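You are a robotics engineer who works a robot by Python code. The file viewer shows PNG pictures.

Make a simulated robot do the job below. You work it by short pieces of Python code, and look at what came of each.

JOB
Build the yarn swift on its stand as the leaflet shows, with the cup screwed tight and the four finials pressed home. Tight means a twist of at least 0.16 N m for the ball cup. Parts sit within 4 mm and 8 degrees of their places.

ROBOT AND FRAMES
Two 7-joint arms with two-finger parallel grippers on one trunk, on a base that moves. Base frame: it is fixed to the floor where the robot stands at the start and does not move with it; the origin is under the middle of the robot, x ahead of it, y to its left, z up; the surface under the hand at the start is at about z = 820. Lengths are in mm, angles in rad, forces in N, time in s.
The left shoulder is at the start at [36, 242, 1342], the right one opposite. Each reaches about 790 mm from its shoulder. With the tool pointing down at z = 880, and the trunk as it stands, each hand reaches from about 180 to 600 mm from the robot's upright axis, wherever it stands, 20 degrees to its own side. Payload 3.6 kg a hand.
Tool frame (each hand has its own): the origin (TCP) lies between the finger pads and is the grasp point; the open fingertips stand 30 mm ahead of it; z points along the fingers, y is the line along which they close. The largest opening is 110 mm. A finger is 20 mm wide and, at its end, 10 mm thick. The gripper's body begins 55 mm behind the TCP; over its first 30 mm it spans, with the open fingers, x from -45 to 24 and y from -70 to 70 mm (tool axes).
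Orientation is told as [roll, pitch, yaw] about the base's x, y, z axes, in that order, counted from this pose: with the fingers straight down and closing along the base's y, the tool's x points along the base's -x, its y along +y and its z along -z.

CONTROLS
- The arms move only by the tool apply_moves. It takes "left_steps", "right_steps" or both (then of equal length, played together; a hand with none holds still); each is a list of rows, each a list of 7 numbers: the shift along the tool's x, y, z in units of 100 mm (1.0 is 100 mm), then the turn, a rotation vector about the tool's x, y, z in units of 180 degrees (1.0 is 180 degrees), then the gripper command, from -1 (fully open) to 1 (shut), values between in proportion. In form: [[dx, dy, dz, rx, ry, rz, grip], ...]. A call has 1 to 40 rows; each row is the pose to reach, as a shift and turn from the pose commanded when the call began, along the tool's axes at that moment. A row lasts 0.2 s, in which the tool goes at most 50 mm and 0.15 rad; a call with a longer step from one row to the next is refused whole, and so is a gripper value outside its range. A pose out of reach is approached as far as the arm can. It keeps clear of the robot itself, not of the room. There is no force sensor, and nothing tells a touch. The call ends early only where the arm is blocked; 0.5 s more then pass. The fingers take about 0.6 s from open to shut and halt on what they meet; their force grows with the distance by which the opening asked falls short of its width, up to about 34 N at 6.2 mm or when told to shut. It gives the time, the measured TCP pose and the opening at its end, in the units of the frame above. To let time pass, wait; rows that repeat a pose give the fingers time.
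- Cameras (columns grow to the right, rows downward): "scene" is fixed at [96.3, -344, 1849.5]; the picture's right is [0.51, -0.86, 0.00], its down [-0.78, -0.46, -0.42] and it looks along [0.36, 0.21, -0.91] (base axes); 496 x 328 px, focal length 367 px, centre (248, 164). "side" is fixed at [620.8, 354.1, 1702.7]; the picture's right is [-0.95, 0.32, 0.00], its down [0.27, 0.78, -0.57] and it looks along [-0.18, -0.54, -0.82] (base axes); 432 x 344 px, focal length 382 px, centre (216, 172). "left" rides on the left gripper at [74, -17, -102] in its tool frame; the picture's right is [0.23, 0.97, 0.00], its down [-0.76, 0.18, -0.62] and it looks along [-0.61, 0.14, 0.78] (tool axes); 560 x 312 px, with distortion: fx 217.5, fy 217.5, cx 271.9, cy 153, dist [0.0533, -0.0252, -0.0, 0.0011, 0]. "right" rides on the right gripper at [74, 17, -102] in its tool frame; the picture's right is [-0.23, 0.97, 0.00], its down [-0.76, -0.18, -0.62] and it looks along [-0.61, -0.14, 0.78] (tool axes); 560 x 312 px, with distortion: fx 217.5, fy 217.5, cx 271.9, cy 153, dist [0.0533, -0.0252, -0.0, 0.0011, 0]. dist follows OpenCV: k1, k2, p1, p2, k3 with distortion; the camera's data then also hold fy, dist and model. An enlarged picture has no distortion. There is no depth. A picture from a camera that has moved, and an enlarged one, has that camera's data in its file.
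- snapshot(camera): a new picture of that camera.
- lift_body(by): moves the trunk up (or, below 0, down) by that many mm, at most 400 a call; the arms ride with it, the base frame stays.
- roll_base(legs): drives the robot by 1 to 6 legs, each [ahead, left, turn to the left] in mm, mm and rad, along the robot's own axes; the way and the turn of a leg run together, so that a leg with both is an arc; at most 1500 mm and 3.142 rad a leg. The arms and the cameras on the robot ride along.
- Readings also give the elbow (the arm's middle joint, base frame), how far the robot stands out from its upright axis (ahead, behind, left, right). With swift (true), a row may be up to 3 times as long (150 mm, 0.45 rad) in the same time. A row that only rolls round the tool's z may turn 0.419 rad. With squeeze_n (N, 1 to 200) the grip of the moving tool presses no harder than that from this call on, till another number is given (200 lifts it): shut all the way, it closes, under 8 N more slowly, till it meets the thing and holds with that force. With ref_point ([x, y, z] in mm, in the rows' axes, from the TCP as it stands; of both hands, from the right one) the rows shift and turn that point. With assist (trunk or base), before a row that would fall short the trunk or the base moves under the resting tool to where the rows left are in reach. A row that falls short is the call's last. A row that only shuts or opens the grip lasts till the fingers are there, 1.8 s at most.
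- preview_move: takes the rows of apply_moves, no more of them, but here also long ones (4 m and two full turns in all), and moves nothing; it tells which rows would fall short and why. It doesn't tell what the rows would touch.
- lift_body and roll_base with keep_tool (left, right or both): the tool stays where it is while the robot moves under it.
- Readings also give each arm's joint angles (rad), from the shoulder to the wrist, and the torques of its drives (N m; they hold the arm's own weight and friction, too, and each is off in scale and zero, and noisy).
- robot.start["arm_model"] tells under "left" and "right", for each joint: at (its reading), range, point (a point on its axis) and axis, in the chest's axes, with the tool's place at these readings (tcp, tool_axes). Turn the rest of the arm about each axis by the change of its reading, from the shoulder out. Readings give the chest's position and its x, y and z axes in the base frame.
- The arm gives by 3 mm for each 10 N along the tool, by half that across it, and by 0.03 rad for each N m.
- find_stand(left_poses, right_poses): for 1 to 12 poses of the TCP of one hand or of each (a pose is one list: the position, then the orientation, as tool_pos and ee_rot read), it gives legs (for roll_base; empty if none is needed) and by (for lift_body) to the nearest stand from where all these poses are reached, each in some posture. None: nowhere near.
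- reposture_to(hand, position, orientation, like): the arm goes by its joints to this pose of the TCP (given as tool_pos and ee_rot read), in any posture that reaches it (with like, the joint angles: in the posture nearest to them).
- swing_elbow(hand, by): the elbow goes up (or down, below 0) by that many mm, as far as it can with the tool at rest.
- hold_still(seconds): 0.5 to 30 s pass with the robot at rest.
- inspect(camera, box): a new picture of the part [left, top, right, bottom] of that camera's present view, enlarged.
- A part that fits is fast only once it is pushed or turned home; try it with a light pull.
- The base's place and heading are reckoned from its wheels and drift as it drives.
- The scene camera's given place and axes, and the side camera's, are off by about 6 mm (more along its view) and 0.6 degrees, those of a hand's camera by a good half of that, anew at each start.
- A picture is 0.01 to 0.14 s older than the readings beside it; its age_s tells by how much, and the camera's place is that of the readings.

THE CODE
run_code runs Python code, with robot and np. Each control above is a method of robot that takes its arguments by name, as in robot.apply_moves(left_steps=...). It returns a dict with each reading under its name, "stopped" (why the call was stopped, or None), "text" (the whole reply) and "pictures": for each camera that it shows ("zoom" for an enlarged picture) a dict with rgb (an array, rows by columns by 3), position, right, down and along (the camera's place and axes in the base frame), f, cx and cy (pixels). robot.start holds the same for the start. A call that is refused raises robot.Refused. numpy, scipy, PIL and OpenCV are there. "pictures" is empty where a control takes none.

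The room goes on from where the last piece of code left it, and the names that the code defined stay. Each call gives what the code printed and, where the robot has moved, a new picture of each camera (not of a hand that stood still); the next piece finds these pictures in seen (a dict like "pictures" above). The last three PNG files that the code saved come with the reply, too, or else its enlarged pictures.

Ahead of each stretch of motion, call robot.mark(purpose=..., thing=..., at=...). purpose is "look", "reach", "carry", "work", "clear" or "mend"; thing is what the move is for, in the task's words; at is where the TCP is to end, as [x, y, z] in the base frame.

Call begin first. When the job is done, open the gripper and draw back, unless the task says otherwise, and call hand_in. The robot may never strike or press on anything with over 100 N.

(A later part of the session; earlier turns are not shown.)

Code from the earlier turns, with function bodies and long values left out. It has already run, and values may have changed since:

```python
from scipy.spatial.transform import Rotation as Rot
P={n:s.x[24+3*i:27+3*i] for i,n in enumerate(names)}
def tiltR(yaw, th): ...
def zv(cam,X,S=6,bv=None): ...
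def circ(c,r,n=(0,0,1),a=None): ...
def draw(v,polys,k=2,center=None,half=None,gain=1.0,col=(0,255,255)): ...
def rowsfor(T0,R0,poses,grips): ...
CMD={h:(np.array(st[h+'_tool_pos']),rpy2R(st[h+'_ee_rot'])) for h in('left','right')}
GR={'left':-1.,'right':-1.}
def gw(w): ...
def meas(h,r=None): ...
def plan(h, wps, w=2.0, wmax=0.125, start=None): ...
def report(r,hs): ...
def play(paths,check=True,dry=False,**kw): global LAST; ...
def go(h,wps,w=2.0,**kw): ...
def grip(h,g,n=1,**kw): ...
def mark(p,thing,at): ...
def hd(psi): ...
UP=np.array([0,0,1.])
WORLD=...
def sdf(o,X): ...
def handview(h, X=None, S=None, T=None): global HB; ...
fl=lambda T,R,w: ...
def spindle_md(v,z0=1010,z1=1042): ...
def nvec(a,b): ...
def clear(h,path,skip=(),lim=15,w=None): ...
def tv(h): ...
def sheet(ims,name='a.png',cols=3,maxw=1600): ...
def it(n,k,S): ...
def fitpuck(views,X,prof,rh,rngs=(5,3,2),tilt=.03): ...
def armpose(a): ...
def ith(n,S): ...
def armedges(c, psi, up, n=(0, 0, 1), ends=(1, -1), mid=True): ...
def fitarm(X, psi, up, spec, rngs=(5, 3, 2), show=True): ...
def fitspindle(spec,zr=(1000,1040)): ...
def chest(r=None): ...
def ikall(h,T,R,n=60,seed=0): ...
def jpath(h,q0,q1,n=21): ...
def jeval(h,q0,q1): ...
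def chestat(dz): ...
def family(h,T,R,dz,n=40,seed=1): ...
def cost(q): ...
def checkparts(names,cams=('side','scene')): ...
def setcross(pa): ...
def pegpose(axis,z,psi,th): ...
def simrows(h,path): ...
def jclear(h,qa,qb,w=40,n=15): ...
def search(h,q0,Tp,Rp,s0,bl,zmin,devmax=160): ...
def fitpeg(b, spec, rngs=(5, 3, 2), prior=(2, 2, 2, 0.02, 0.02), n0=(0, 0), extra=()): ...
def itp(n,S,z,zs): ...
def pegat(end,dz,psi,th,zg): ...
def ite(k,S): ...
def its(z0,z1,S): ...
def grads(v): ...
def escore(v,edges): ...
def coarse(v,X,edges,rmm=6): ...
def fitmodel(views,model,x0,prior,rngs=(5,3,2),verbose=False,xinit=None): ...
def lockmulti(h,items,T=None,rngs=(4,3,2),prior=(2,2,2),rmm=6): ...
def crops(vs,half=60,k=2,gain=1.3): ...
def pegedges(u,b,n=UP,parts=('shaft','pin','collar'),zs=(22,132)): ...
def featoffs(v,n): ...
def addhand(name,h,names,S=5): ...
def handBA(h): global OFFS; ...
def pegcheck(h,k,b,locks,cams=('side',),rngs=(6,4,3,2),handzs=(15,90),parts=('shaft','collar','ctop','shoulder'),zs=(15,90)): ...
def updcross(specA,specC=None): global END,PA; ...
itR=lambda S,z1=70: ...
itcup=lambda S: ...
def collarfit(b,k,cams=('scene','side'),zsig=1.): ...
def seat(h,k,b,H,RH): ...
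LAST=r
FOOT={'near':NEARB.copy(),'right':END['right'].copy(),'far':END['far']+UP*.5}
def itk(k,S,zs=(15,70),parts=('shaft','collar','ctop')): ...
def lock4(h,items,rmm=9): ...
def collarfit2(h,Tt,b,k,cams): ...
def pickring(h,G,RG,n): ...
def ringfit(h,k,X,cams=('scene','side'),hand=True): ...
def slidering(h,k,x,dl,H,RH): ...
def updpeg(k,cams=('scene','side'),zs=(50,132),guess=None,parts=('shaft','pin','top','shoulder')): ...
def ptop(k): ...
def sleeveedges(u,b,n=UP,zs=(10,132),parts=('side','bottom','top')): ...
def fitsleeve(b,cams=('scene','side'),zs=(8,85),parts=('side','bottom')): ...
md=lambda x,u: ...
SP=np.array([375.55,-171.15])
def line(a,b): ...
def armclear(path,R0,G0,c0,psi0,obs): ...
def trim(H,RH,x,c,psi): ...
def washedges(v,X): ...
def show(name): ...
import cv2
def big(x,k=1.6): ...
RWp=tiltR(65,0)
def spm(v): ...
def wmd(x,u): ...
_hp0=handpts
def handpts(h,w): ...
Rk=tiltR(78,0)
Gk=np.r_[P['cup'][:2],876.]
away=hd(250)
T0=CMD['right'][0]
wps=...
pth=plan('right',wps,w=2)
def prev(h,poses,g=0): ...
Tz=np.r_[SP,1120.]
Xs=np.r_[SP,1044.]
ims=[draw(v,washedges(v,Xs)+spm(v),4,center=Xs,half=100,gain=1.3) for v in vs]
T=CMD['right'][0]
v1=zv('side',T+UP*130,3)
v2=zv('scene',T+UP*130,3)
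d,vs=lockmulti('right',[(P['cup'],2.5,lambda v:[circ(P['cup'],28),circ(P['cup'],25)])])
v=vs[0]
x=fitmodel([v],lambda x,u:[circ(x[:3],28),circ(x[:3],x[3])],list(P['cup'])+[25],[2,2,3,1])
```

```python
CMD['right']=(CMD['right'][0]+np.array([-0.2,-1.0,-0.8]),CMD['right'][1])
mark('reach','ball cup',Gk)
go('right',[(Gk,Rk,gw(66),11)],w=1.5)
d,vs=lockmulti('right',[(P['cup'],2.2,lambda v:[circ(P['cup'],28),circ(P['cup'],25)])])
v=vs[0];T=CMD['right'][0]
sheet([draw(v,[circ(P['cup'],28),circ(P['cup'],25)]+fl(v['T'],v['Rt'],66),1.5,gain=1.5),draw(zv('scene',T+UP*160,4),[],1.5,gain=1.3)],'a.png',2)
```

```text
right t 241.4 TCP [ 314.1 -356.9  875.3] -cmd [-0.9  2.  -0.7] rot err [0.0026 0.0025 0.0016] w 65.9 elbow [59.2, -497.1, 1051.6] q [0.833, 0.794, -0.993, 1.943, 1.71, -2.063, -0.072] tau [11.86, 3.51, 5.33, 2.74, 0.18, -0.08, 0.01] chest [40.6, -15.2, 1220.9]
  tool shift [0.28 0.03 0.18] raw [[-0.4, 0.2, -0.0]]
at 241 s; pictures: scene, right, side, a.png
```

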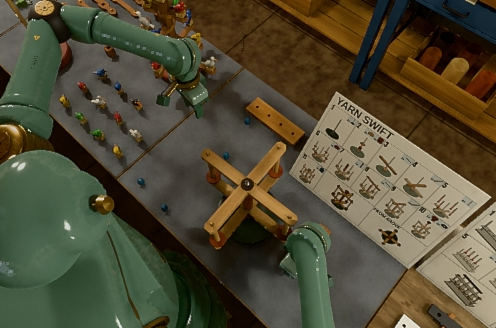

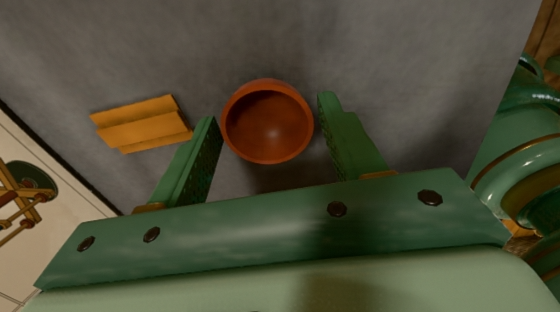

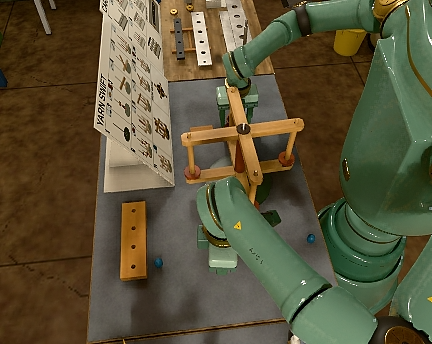

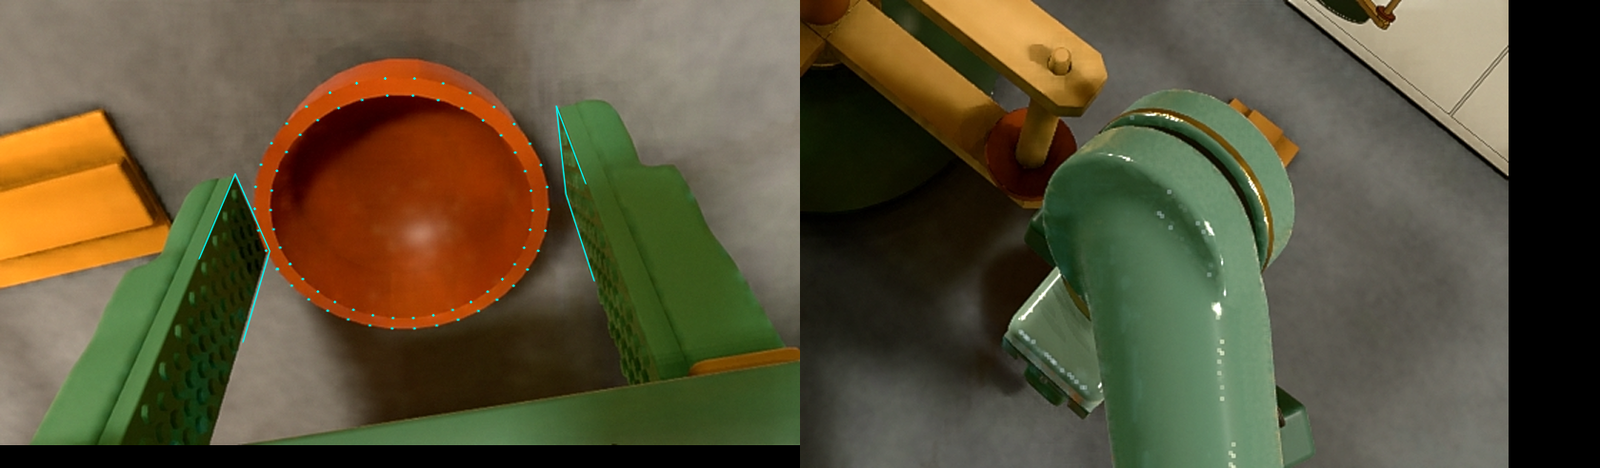

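```python
grip('right',1,1,squeeze_n=10)
HC=np.r_[SP,1126.]
wps=[(Gk+UP*18,Rk,None,12),(np.r_[Gk[:2]+away[:2]*28,945],Rk,None,35),(np.r_[Gk[:2]+away[:2]*32,1010],tiltR(82,0),None,42),(np.r_[Gk[:2]+away[:2]*22,1110],tiltR(130,0),None,42),(np.r_[330,-305,1140],tiltR(175,0),None,42),(np.r_[SP,1138],tiltR(245,0),None,42),(HC,tiltR(255,0),None,12)]
pth=plan('right',wps,w=2.5,wmax=.14)
clear('right',pth,skip=('cup',),lim=22,w=56)
Q=np.array([[r*np.cos(a),r*np.sin(a),z] for r,z in[(28,16),(28,26),(15,58)] for a in np.linspace(0,6.28,16)])
print({o:round(float(min(sdf(WORLD[o],T+Q@R.T).min() for T,R,g in pth)),1) for o in['upB','upD','pegR','ringright','lowC','spindle']})
play({'right':pth},dry=True)
v=handview('right',P['cup'],2.2,T=tv('right'))
x=fitmodel([v],lambda x,u:[circ(x[:3],28),circ(x[:3],25)],list(P['cup']),[2,2,3]);print(x-P['cup'], (x-v['T'])@v['Rt'])
```

```text
right t 242.9 TCP [ 314.8 -356.7  876. ] -cmd [-0.2  2.2  0. ] rot err [-0.0045 -0.0021  0.0016] w 55.0 elbow [64.6, -499.3, 1052.1] q [0.834, 0.794, -0.997, 1.948, 1.707, -2.066, -0.065] tau [11.76, 3.43, 4.54, 2.81, 0.39, -0.07, 0.05] chest [40.6, -15.1, 1220.9]
right 29 rows; near: {('body', 'pegR'): (18.5, 0), ('flange', 'upD'): (18.4, 0), ('wrist', 'pegR'): (15.0, 0), ('wrist', 'upD'): (8.7, 0), ('forearm', 'pegR'): (20.1, 0), ('forearm', 'upD'): (13.7, 0), ('body', 'upD'): (20.2, 2)} ik True q [ 1.53  0.22 -1.07  1.8   2.79 -2.84 -2.  ] elbow [ 250. -396. 1183.]
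{'upB': 26.8, 'upD': 26.8, 'pegR': 27.1, 'ringright': 35.1, 'lowC': 29.7, 'spindle': 12.7}
29 rows: every row is in reach
[ 0.42423672 -0.37561382 -0.65347303] [ 0.21442403 -0.44340681 16.39881658]
at 243 s; pictures: scene, right, side, 1447_zoom.png
```

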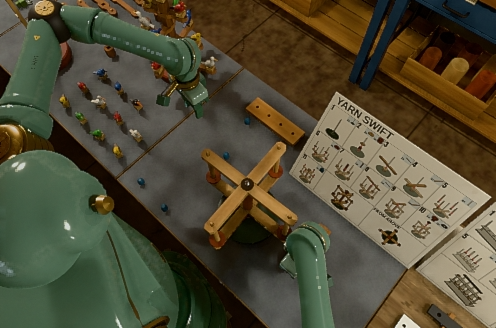

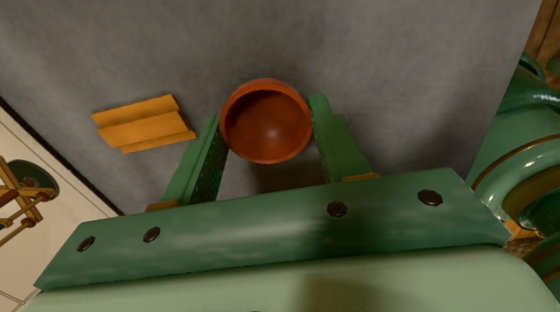

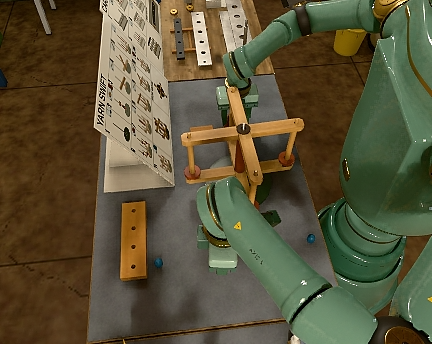

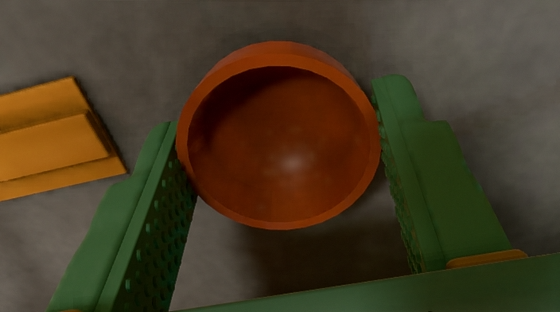

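```python
mark('carry','ball cup',HC)
play({'right':pth})
print(LAST["right joints allow a turn about the tool's z of"])
Xc=HC-UP*16
vs=[zv('side',Xc-UP*25,5),zv('scene',Xc,5),handview('right',Xc,1.6,T=tv('right'))]
def cupm(v,X): return [circ(X,28),circ(X,25),circ(X-UP*42,15)]
sheet([draw(v,cupm(v,Xc)+spm(v),2,gain=1.2) for v in vs],'a.png',2)
```

```text
right t 249.2 TCP [ 374.1 -169.6 1125.4] -cmd [-1.4  1.6 -0.6] rot err [ 0.0029 -0.0008  0.0016] w 55.0 elbow [242.6, -414.1, 1226.1] q [1.672, 0.286, -1.246, 1.813, 2.55, -2.407, -2.353] tau [15.4, 0.54, 6.89, -0.41, 0.28, -0.12, -0.02] chest [39.3, -14.3, 1222.2]
[6.283, -1.047]
at 249 s; pictures: scene, right, side, a.png
```

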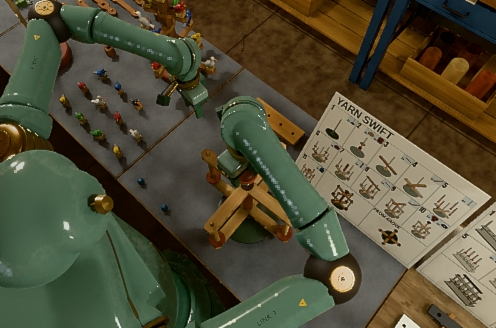

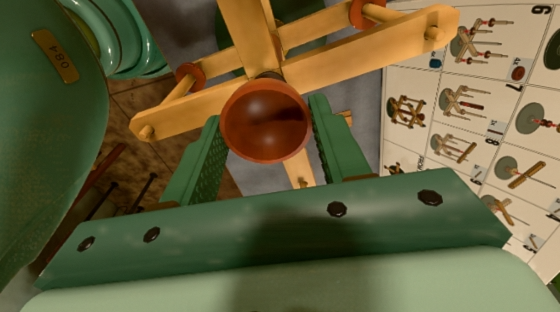

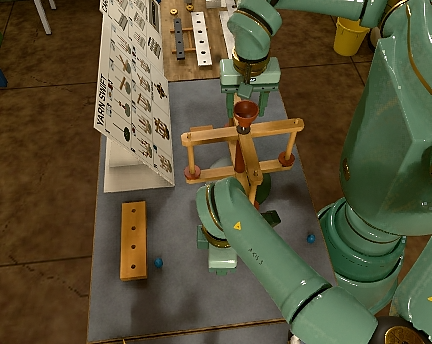

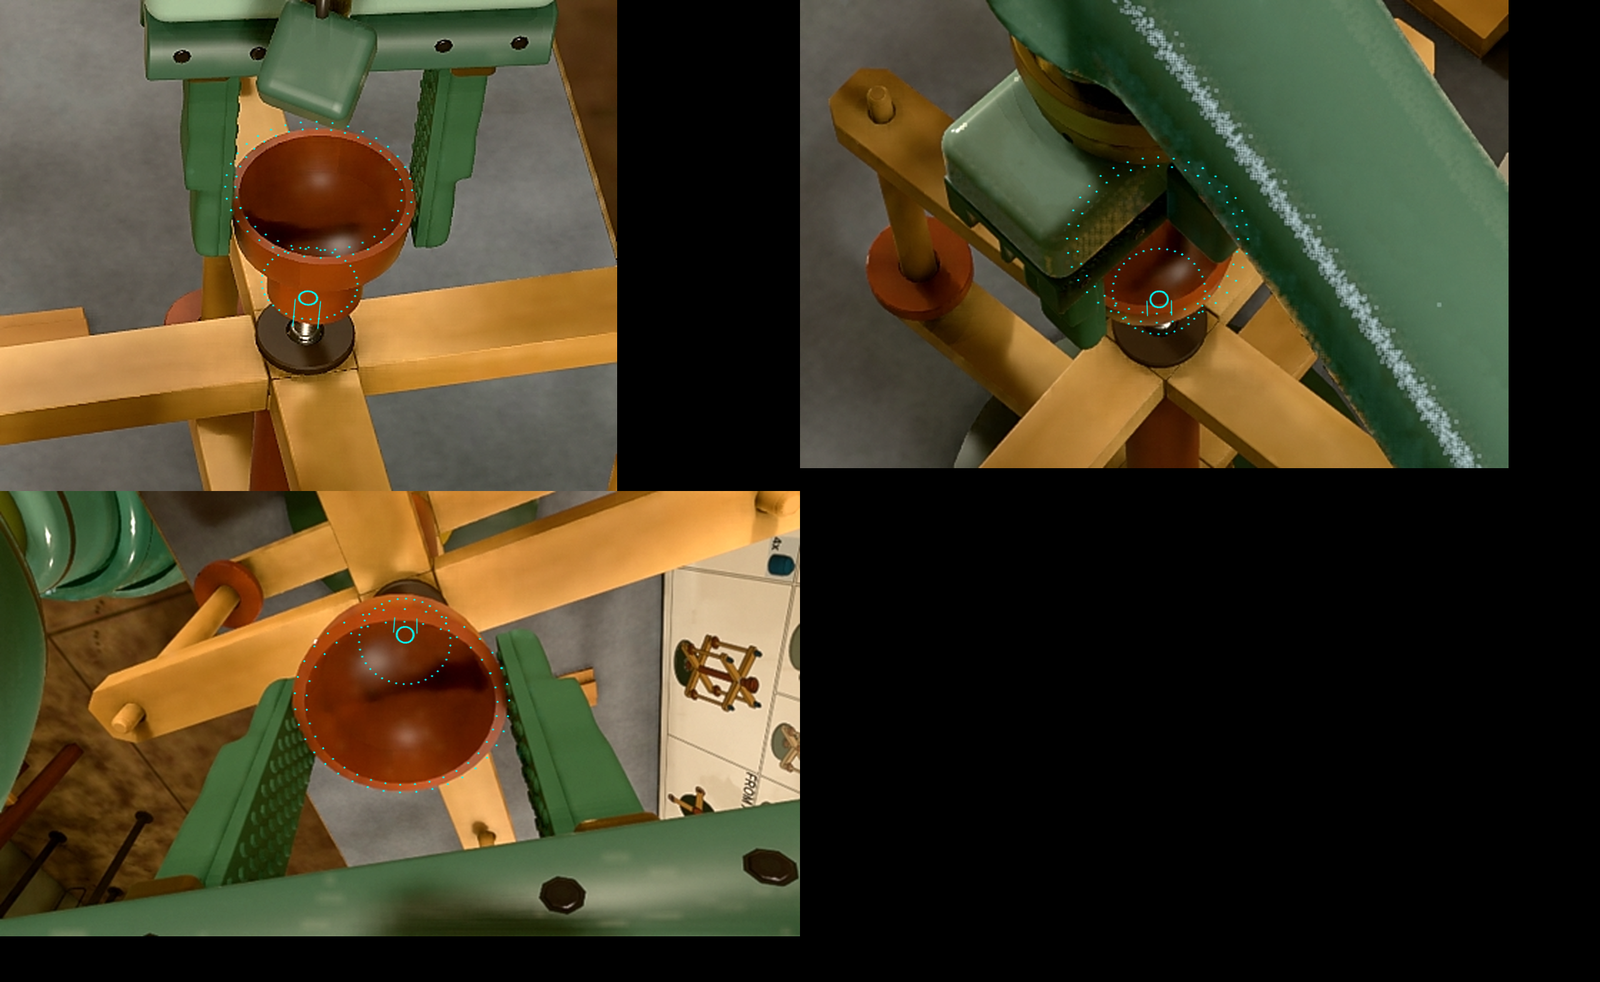

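```python
vsd=zv('side',Xc-UP*25,6);vsc=zv('scene',Xc,6)
for v in(vsd,vsc): v['rk']=2
def arcp(X,r,a0,a1,n=25,Rr=np.eye(3)):
    a=np.radians(np.linspace(a0,a1,n));return X+np.stack([r*np.cos(a),r*np.sin(a),0*a],1)@Rr.T
def cmd_(x,u):
    Rr=Rot.from_rotvec([-x[4],x[3],0]).as_matrix();X=x[:3]
    if u is vsd: return [arcp(X,28,150,340,30,Rr),arcp(X,25,0,355,48,Rr),arcp(X,28,0,130,24,Rr),arcp(X-Rr[:,2]*42,x[5],-10,140,25,Rr)]
    return [arcp(X,28,185,275,25,Rr),arcp(X,25,185,275,25,Rr)]
x=fitmodel([vsd,vsc],cmd_,list(Xc)+[0,0,15],[3,3,3,.03,.03,1],(7,4,2,2),xinit=list(Xc+[-.5,1.5,-1])+[0,0,15]);print(x[:3]-Xc,np.degrees(x[3:5]),x[5])
Rr=Rot.from_rotvec([-x[4],x[3],0]).as_matrix();print('foot',x[:3]-Rr[:,2]*42-np.r_[SP,0])
sheet([draw(v,cmd_(x,v)+spm(v)+washedges(v,np.r_[SP,1044.2]),4,center=Xc-UP*28,half=120,gain=1.5) for v in(vsd,vsc)],'a.png',2)
```

```text
[-1.17682343  0.73566415 -2.57378675] [0.51849915 0.01684193] 14.72615018508926
foot [-1.55689797e+00  7.23318541e-01  1.06542793e+03]
at 249 s; pictures: a.png
```

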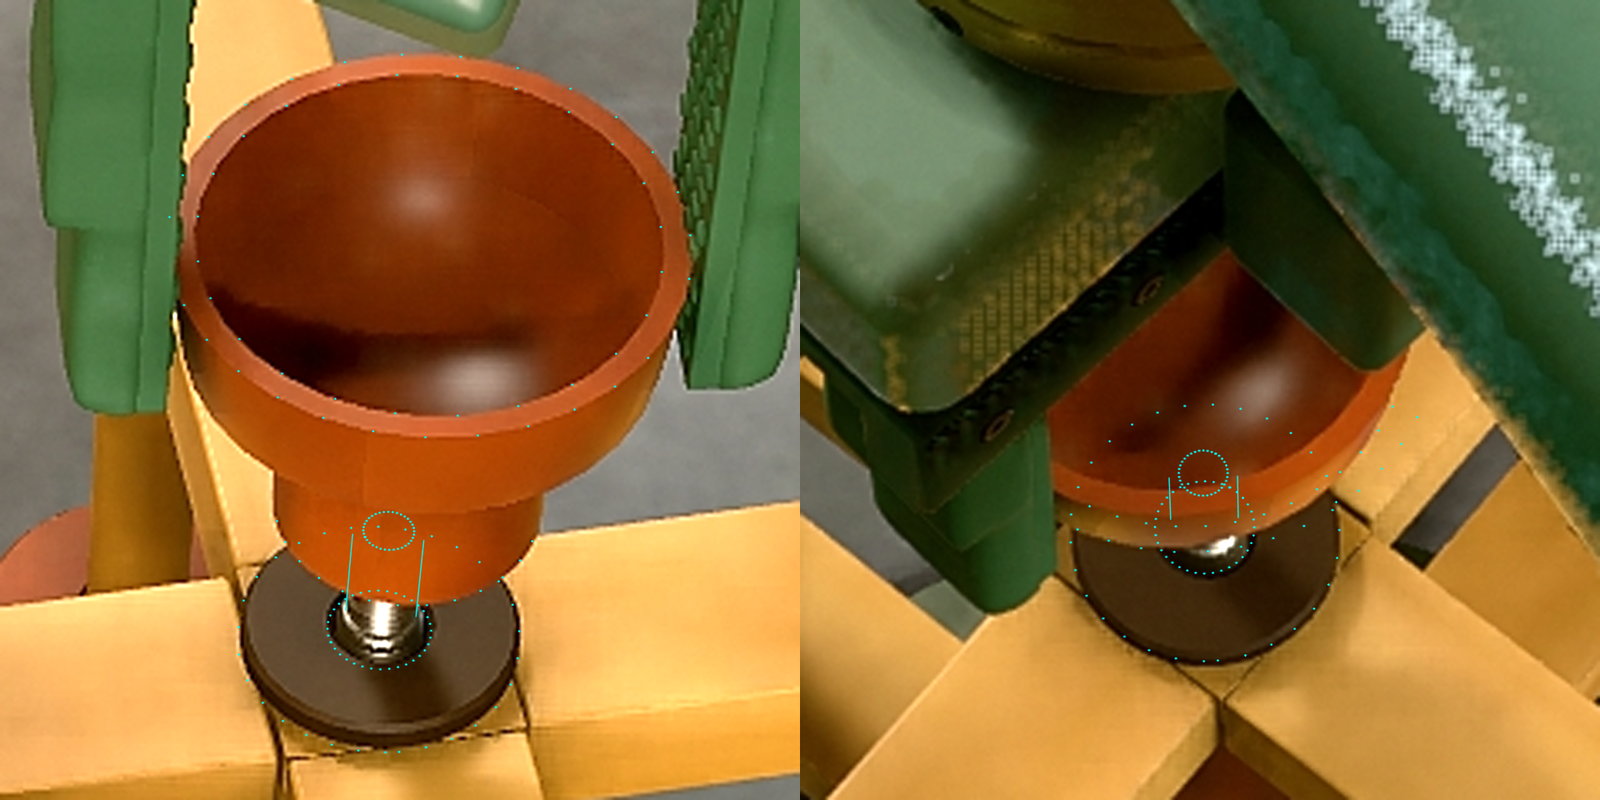

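```python
x=fitmodel([vsd,vsc],cmd_,list(Xc)+[0,0,15],[4,4,4,.03,.03,1],(2,1.5,1.5),xinit=list(Xc+[.2,3.7,.9])+[0,0,14.8]);print(x[:3]-Xc,np.degrees(x[3:5]),x[5])
Rr=Rot.from_rotvec([-x[4],x[3],0]).as_matrix();print('foot',x[:3]-Rr[:,2]*42-np.r_[SP,0])
sheet([draw(v,cmd_(x,v)+spm(v)+washedges(v,np.r_[SP,1044.2]),4,center=Xc-UP*28,half=120,gain=1.5) for v in(vsd,vsc)],'a.png',2)
xc=x.copy()
print({k:ptop(k).round(1) for k in FOOT}); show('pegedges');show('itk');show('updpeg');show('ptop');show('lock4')
```

```text
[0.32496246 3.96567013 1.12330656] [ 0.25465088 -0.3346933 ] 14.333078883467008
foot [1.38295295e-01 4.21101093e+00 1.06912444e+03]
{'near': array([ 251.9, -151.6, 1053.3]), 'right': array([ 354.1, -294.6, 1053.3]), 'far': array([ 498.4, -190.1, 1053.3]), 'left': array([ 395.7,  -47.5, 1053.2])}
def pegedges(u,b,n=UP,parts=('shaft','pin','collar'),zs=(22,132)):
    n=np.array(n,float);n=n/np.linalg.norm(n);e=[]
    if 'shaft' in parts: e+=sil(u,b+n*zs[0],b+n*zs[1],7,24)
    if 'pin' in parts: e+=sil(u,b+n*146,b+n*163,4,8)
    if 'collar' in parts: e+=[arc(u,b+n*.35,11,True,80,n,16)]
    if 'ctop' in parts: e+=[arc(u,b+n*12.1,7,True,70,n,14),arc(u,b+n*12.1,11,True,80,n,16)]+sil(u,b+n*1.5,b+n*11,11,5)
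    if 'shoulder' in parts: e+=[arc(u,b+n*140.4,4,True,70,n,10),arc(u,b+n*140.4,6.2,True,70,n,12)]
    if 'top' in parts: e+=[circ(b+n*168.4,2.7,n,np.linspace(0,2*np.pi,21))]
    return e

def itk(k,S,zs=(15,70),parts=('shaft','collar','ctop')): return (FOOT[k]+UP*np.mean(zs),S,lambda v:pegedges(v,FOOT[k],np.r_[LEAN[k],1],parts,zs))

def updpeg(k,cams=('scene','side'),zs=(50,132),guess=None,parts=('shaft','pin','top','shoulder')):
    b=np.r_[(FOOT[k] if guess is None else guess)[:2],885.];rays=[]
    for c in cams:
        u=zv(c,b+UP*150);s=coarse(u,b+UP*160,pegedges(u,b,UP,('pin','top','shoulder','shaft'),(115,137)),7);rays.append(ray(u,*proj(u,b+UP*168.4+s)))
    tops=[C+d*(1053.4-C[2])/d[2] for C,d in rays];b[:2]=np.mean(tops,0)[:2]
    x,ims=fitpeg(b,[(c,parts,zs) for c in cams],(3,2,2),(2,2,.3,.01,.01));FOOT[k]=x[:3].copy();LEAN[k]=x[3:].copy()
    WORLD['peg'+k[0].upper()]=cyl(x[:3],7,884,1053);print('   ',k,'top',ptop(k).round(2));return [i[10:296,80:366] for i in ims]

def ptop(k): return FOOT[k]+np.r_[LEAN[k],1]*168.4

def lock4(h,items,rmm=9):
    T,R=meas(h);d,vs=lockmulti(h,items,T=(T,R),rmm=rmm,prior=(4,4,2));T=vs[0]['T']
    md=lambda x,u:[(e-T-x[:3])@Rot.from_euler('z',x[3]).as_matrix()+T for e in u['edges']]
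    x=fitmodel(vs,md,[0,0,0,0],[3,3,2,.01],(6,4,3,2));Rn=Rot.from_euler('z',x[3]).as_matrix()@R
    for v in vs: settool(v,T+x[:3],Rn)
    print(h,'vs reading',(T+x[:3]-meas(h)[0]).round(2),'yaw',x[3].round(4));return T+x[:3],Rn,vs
at 249 s; pictures: a.png
```

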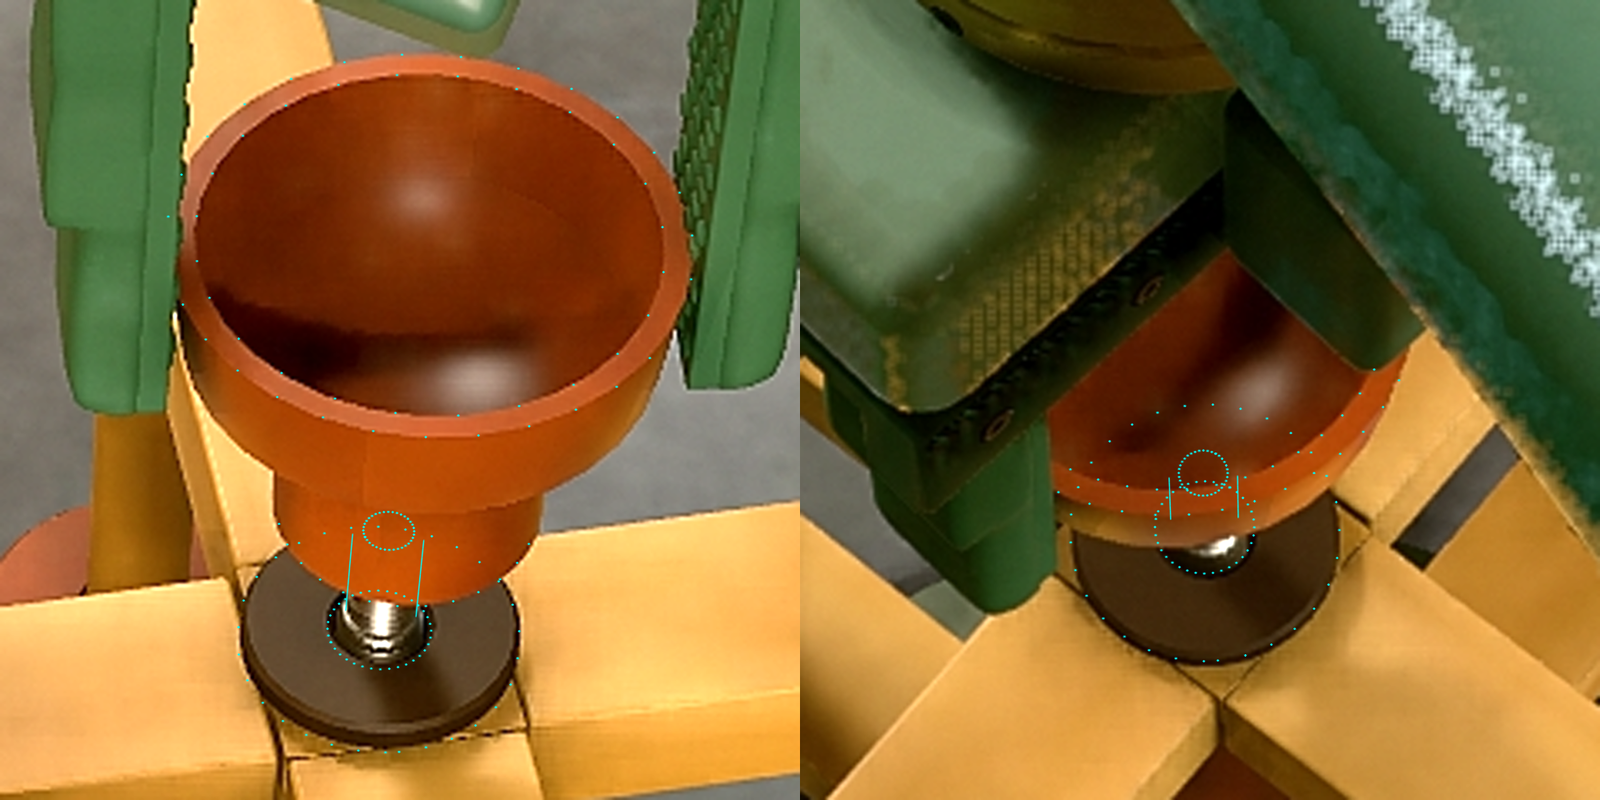

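```python
Rc=tiltR(255,0)
EX=np.array([2.1,0,0.])      # cup axis in the tool's axes
rim=np.r_[xc[:2]+[-.1,.1],xc[2]]
CMD['right']=(rim+UP*16-Rc@EX,Rc)
def cuppose(zfoot,a,ex=None,c=None):
    R=tiltR(a,0);return np.r_[SP if c is None else c,zfoot+58.]-R@(EX if ex is None else ex),R
mark('carry','ball cup',cuppose(1063,255)[0])
go('right',[(cuppose(1066.5,255)[0],Rc,None,4),(cuppose(1063,255)[0],Rc,None,4)],w=1)
def fitcup(X0,rngs=(3,2,1.5),scene=True,show_=True,sa=(185,275)):
    global vsd,vsc
    vsd=zv('side',X0-UP*25,6);vsc=zv('scene',X0,6)
    for v in(vsd,vsc): v['rk']=2
    vv=[vsd,vsc] if scene else [vsd]
    x=fitmodel(vv,cmd_,list(X0)+[0,0,14.4],[2,2,3,.03,.03,.2],rngs)
    Rr=Rot.from_rotvec([-x[4],x[3],0]).as_matrix();print('rim',(x[:3]-np.r_[SP,0]).round(2),'tilt',np.degrees(x[3:5]).round(2),'foot',(x[:3]-Rr[:,2]*42-np.r_[SP,0]).round(2))
    if show_: sheet([draw(v,cmd_(x,v)+washedges(v,np.r_[SP,1044.2]),4,center=X0-UP*25,half=120,gain=1.5) for v in(vsd,vsc)],'a.png',2)
    return x
xc=fitcup(np.r_[SP,1105.])
```

```text
right t 250.2 TCP [ 374.3 -172.2 1120. ] -cmd [-0.7  1.  -1. ] rot err [ 0.0032  0.0002 -0.0004] w 55.0 elbow [242.6, -415.7, 1219.4] q [1.653, 0.297, -1.244, 1.819, 2.534, -2.409, -2.361] tau [15.55, 0.7, 6.53, -0.17, 0.17, -0.07, -0.01] chest [39.6, -14.3, 1222.2]
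rim [ 8.80000e-01 -3.90000e-01  1.10496e+03] tilt [ 0.41 -0.37] foot [ 5.90000e-01 -1.10000e-01  1.06297e+03]
at 250 s; pictures: scene, right, side, a.png
```

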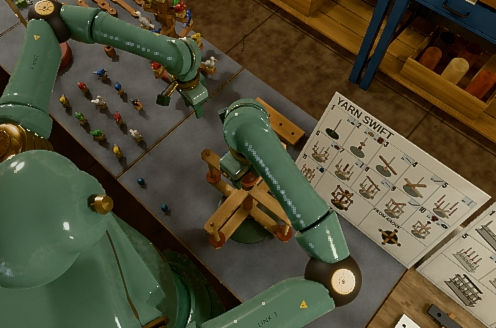

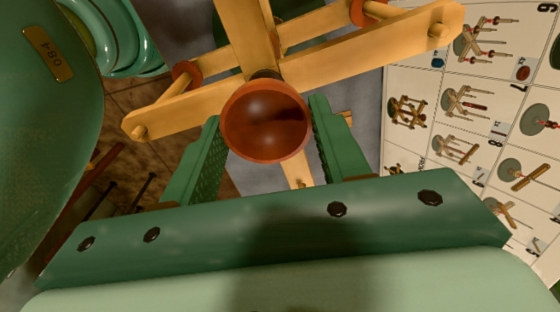

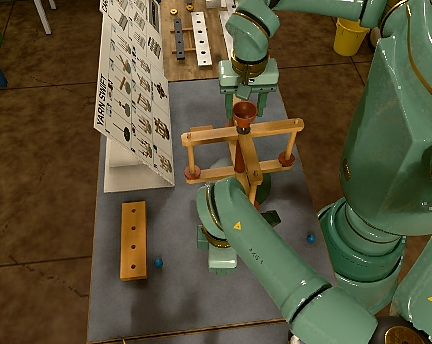

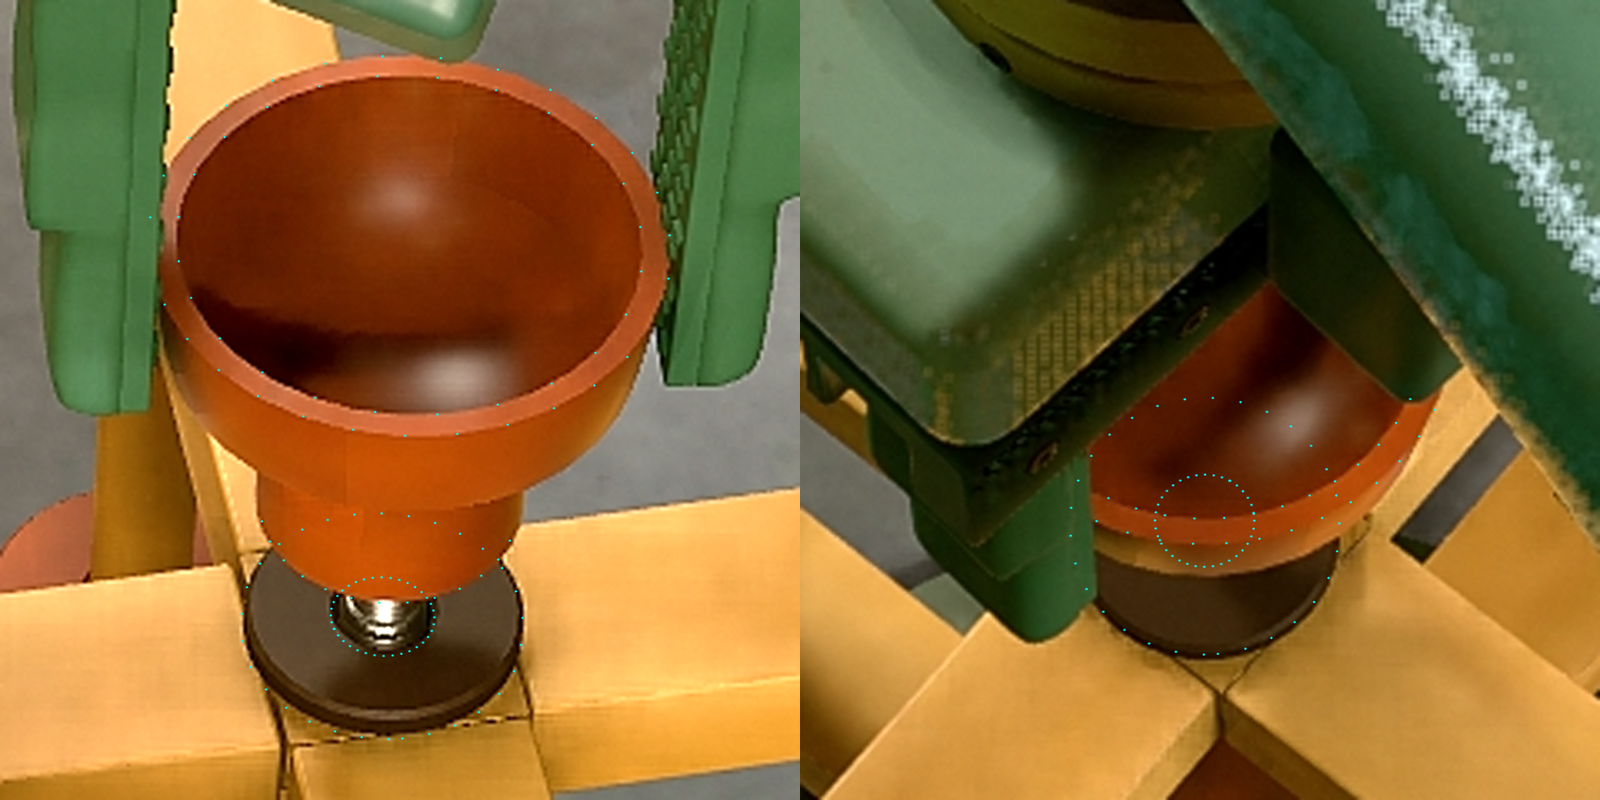

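```python
np.set_printoptions(suppress=True)
CMD['right']=(CMD['right'][0]+[0.65,-0.2,0],Rc)
mark('carry','ball cup',cuppose(1056.5,255)[0])
go('right',[(cuppose(1062.3,255)[0],Rc,None,1.5),(cuppose(1056.5,255)[0],Rc,None,2)],w=1)
xc=fitcup(np.r_[SP,1099.5],rngs=(5,3,2,1.5))
def cupinhand():
    v=handview('right',CMD['right'][0]-UP*16,2.2,T=(CMD['right'][0],CMD['right'][1]));X=v['T']+v['Rt']@[0,-.4,16]
    def md(x,u):
        n=np.r_[x[3:5],1];n=n/np.linalg.norm(n);return [circ(x[:3],28,n),circ(x[:3],25,n)]
    x=fitmodel([v],md,list(X)+[0,0],[2,2,3,.02,.02]);print('in hand',((x[:3]-v['T'])@v['Rt']).round(2),np.degrees(np.r_[x[3:5],0]@v['Rt'])[:2].round(1));return v
v=cupinhand()
```

```text
right t 251.5 TCP [ 373.1 -172.5 1112.8] -cmd [-1.9  0.7 -1.7] rot err [ 0.0029 -0.0008 -0.0004] w 55.0 elbow [239.8, -413.1, 1212.6] q [1.635, 0.298, -1.246, 1.831, 2.515, -2.403, -2.36] tau [15.3, 0.51, 6.36, 0.09, 0.18, -0.02, 0.03] chest [39.4, -14.4, 1222.2]
rim [   0.1    -0.26 1098.2 ] tilt [ 0.46 -0.43] foot [  -0.24    0.06 1056.2 ]
in hand [ 0.22 -0.43 16.46] [0.  0.4]
at 252 s; pictures: scene, right, side, a.png
```

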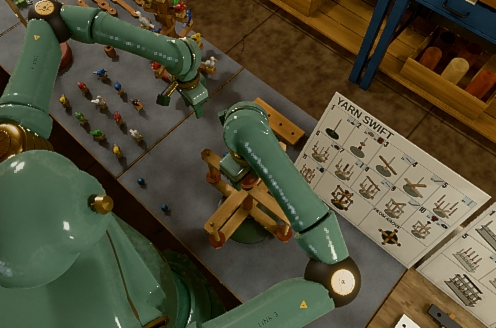

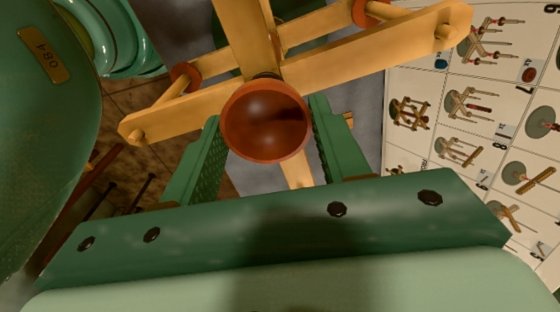

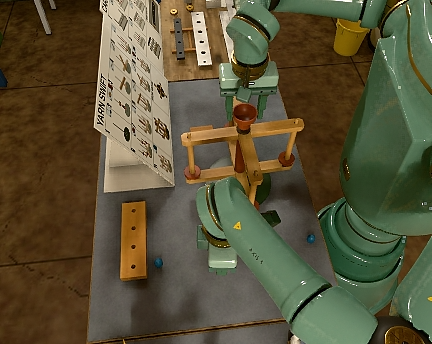

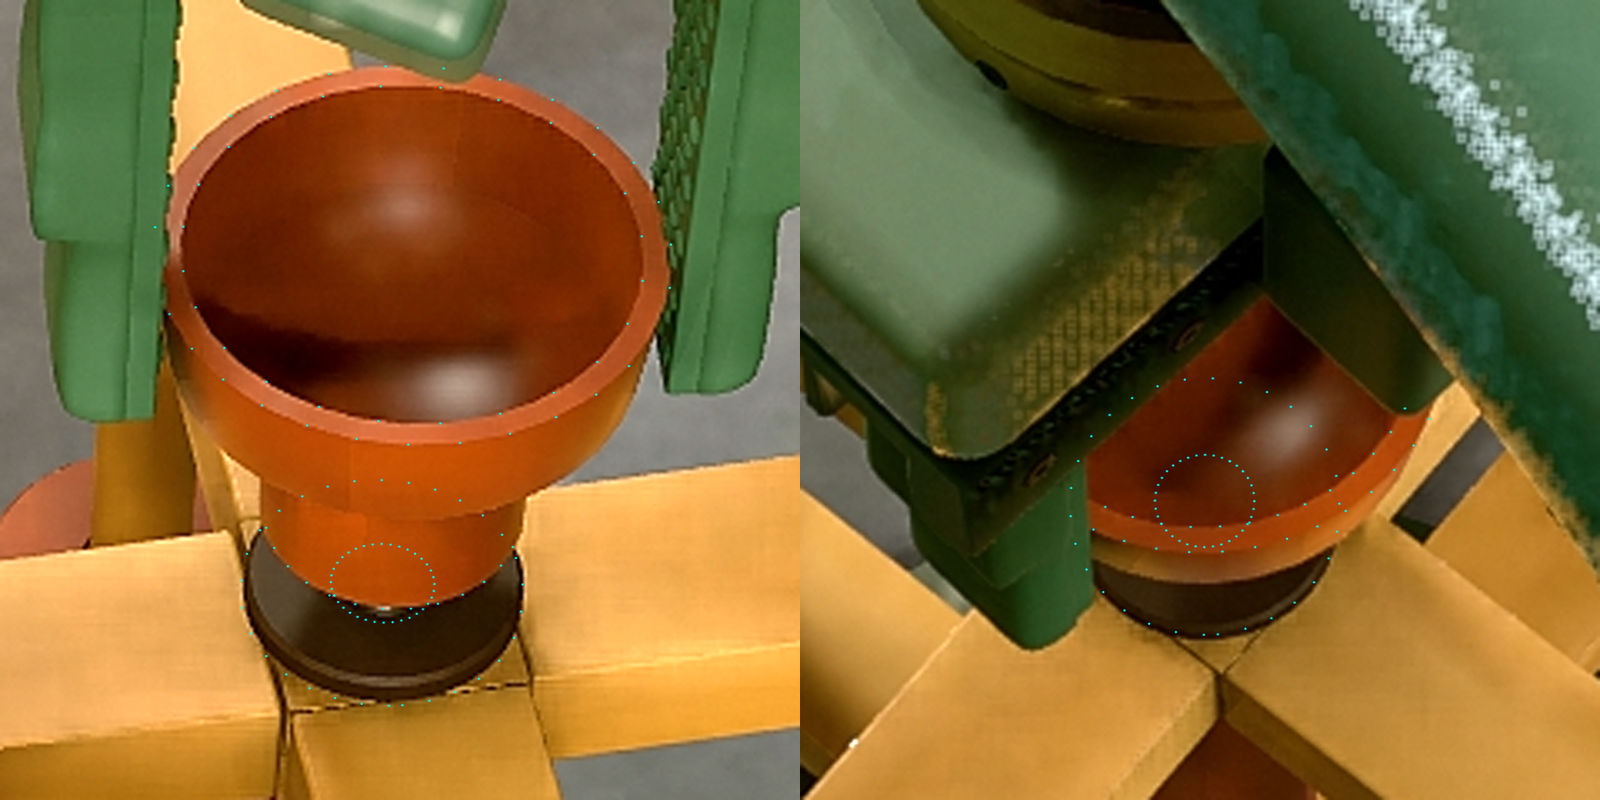

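```python
mark('carry','ball cup',cuppose(1051.5,255)[0])
go('right',[(cuppose(1051.5,255)[0],Rc,None,1.7)],w=1)
xc=fitcup(np.r_[SP,1094.5],rngs=(5,3,2,1.5))
v=cupinhand()
```

```text
right t 252.4 TCP [ 373.1 -172.4 1109.1] -cmd [-1.9  0.8 -0.4] rot err [ 0.0029 -0.0008 -0.0004] w 55.0 elbow [241.0, -416.9, 1208.9] q [1.623, 0.297, -1.244, 1.831, 2.503, -2.402, -2.363] tau [13.7, 0.66, 5.49, -0.22, 0.1, -0.05, -0.04] chest [39.0, -14.4, 1222.3]
rim [  -0.11   -0.14 1094.02] tilt [-0.1  -0.05] foot [  -0.04   -0.1  1052.02]
in hand [ 0.17 -0.42 16.72] [ 0.2 -0.1]
at 252 s; pictures: scene, right, side, a.png
```

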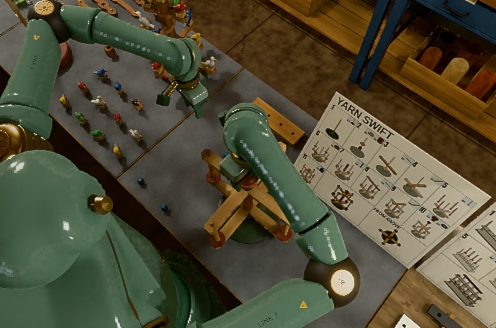

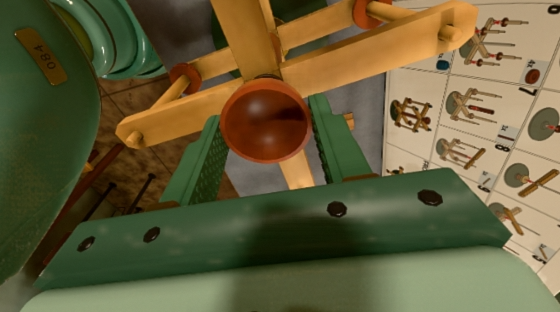

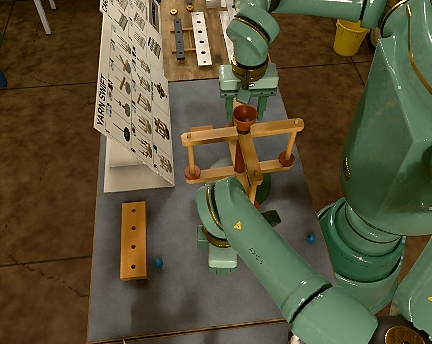

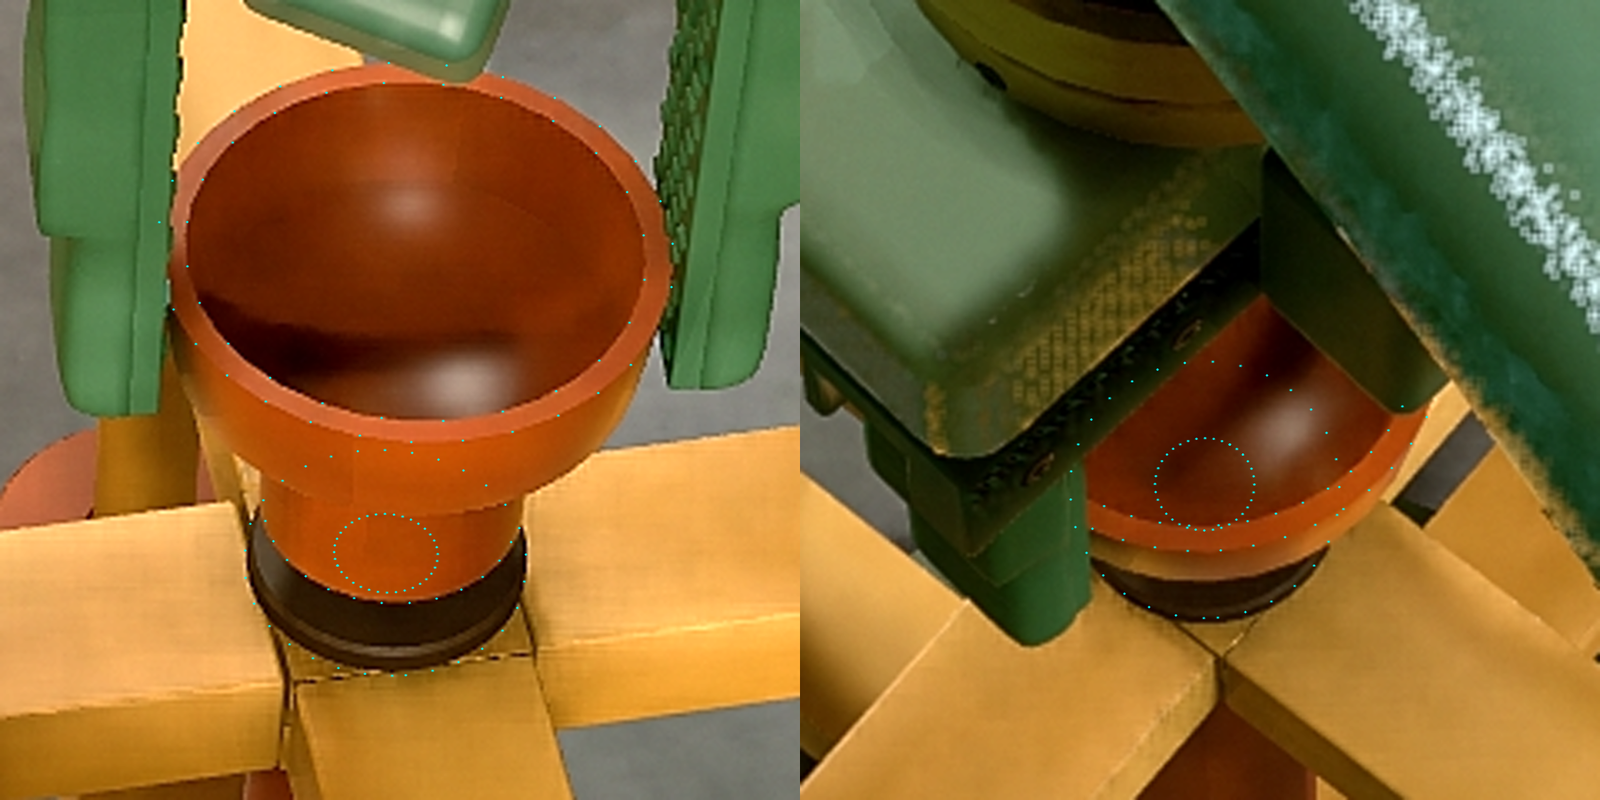

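```python
a=robot.inspect(camera='scene',box=[385,185,468,240])['pictures']['zoom']['rgb']
b=robot.inspect(camera='scene',box=[290,140,373,195])['pictures']['zoom']['rgb']
sheet([cv2.resize(i,None,fx=1.6,fy=1.6,interpolation=cv2.INTER_CUBIC) for i in(a,b)],'a.png',2)
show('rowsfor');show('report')
```

```text
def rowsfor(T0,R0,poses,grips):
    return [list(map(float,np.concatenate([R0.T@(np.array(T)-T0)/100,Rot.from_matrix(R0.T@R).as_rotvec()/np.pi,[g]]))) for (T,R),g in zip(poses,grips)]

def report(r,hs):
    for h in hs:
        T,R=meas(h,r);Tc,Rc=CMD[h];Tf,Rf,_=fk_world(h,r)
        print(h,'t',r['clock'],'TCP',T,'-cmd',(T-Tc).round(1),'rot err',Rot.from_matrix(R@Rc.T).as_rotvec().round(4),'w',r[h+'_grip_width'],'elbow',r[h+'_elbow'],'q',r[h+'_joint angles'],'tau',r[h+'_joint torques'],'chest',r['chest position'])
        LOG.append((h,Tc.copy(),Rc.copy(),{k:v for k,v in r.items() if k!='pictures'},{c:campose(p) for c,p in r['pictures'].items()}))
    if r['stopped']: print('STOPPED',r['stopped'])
at 252 s; pictures: a.png
```

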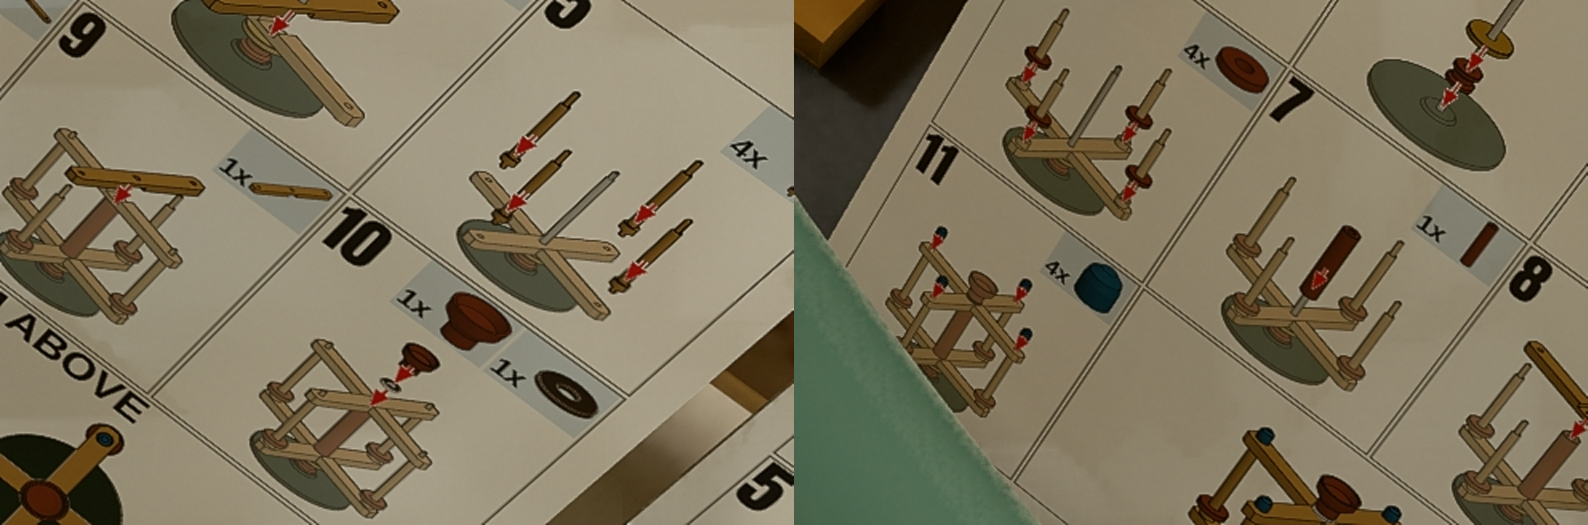

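```python
def turnpath(a0,a1,z0,z1,step,g,ex=None,c=None):
    n=int(np.ceil(abs(np.radians(a1-a0))/step));return [(*cuppose(z0+(z1-z0)*k/n,a0+(a1-a0)*k/n,ex,c),g) for k in range(1,n+1)]
def playrel(h,path,**kw):
    # rows may add up to over half a turn: build the rotation vector continuously
    global LAST
    T0,R0=CMD[h];rows=rowsfor(T0,R0,[p[:2] for p in path],[p[2] for p in path]);prev_=np.zeros(3)
    for r_ in rows:
        v=np.array(r_[3:6]);n=np.linalg.norm(v)
        if n>1e-9:
            alt=v*(n-2)/n
            if np.linalg.norm(alt-prev_)<np.linalg.norm(v-prev_): v=alt
        r_[3:6]=[float(t) for t in v];prev_=v
    r=robot.apply_moves(**{h+'_steps':rows},**kw);q=path[-1];CMD[h]=(q[0].copy(),q[1].copy());GR[h]=q[2];LAST=r;report(r,[h]);return r
pth=turnpath(255,78,1051.5,1050.6,.14,1)
mark('work','ball cup',pth[-1][0])
playrel('right',pth)
xc=fitcup(np.r_[SP,1093.2],rngs=(4,3,2,1.5))
v=cupinhand()
```

```text
right t 257.4 TCP [ 373.2 -170.  1106.5] -cmd [-2.8 -0.9 -2.1] rot err [-0.0025  0.0026  0.0006] w 53.1 elbow [210.5, -400.0, 1364.1] q [2.187, 0.284, -1.89, 1.824, 2.466, -1.564, 0.154] tau [15.57, 0.43, 6.92, -3.18, 0.3, 0.57, 0.04] chest [40.5, -13.5, 1222.4]
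rim [  -0.08   -0.11 1093.45] tilt [-0.06 -0.05] foot [  -0.03   -0.07 1051.45]
in hand [ 0.22 -0.37 14.54] [ 0.2 -0.1]
at 257 s; pictures: scene, right, side, a.png
```

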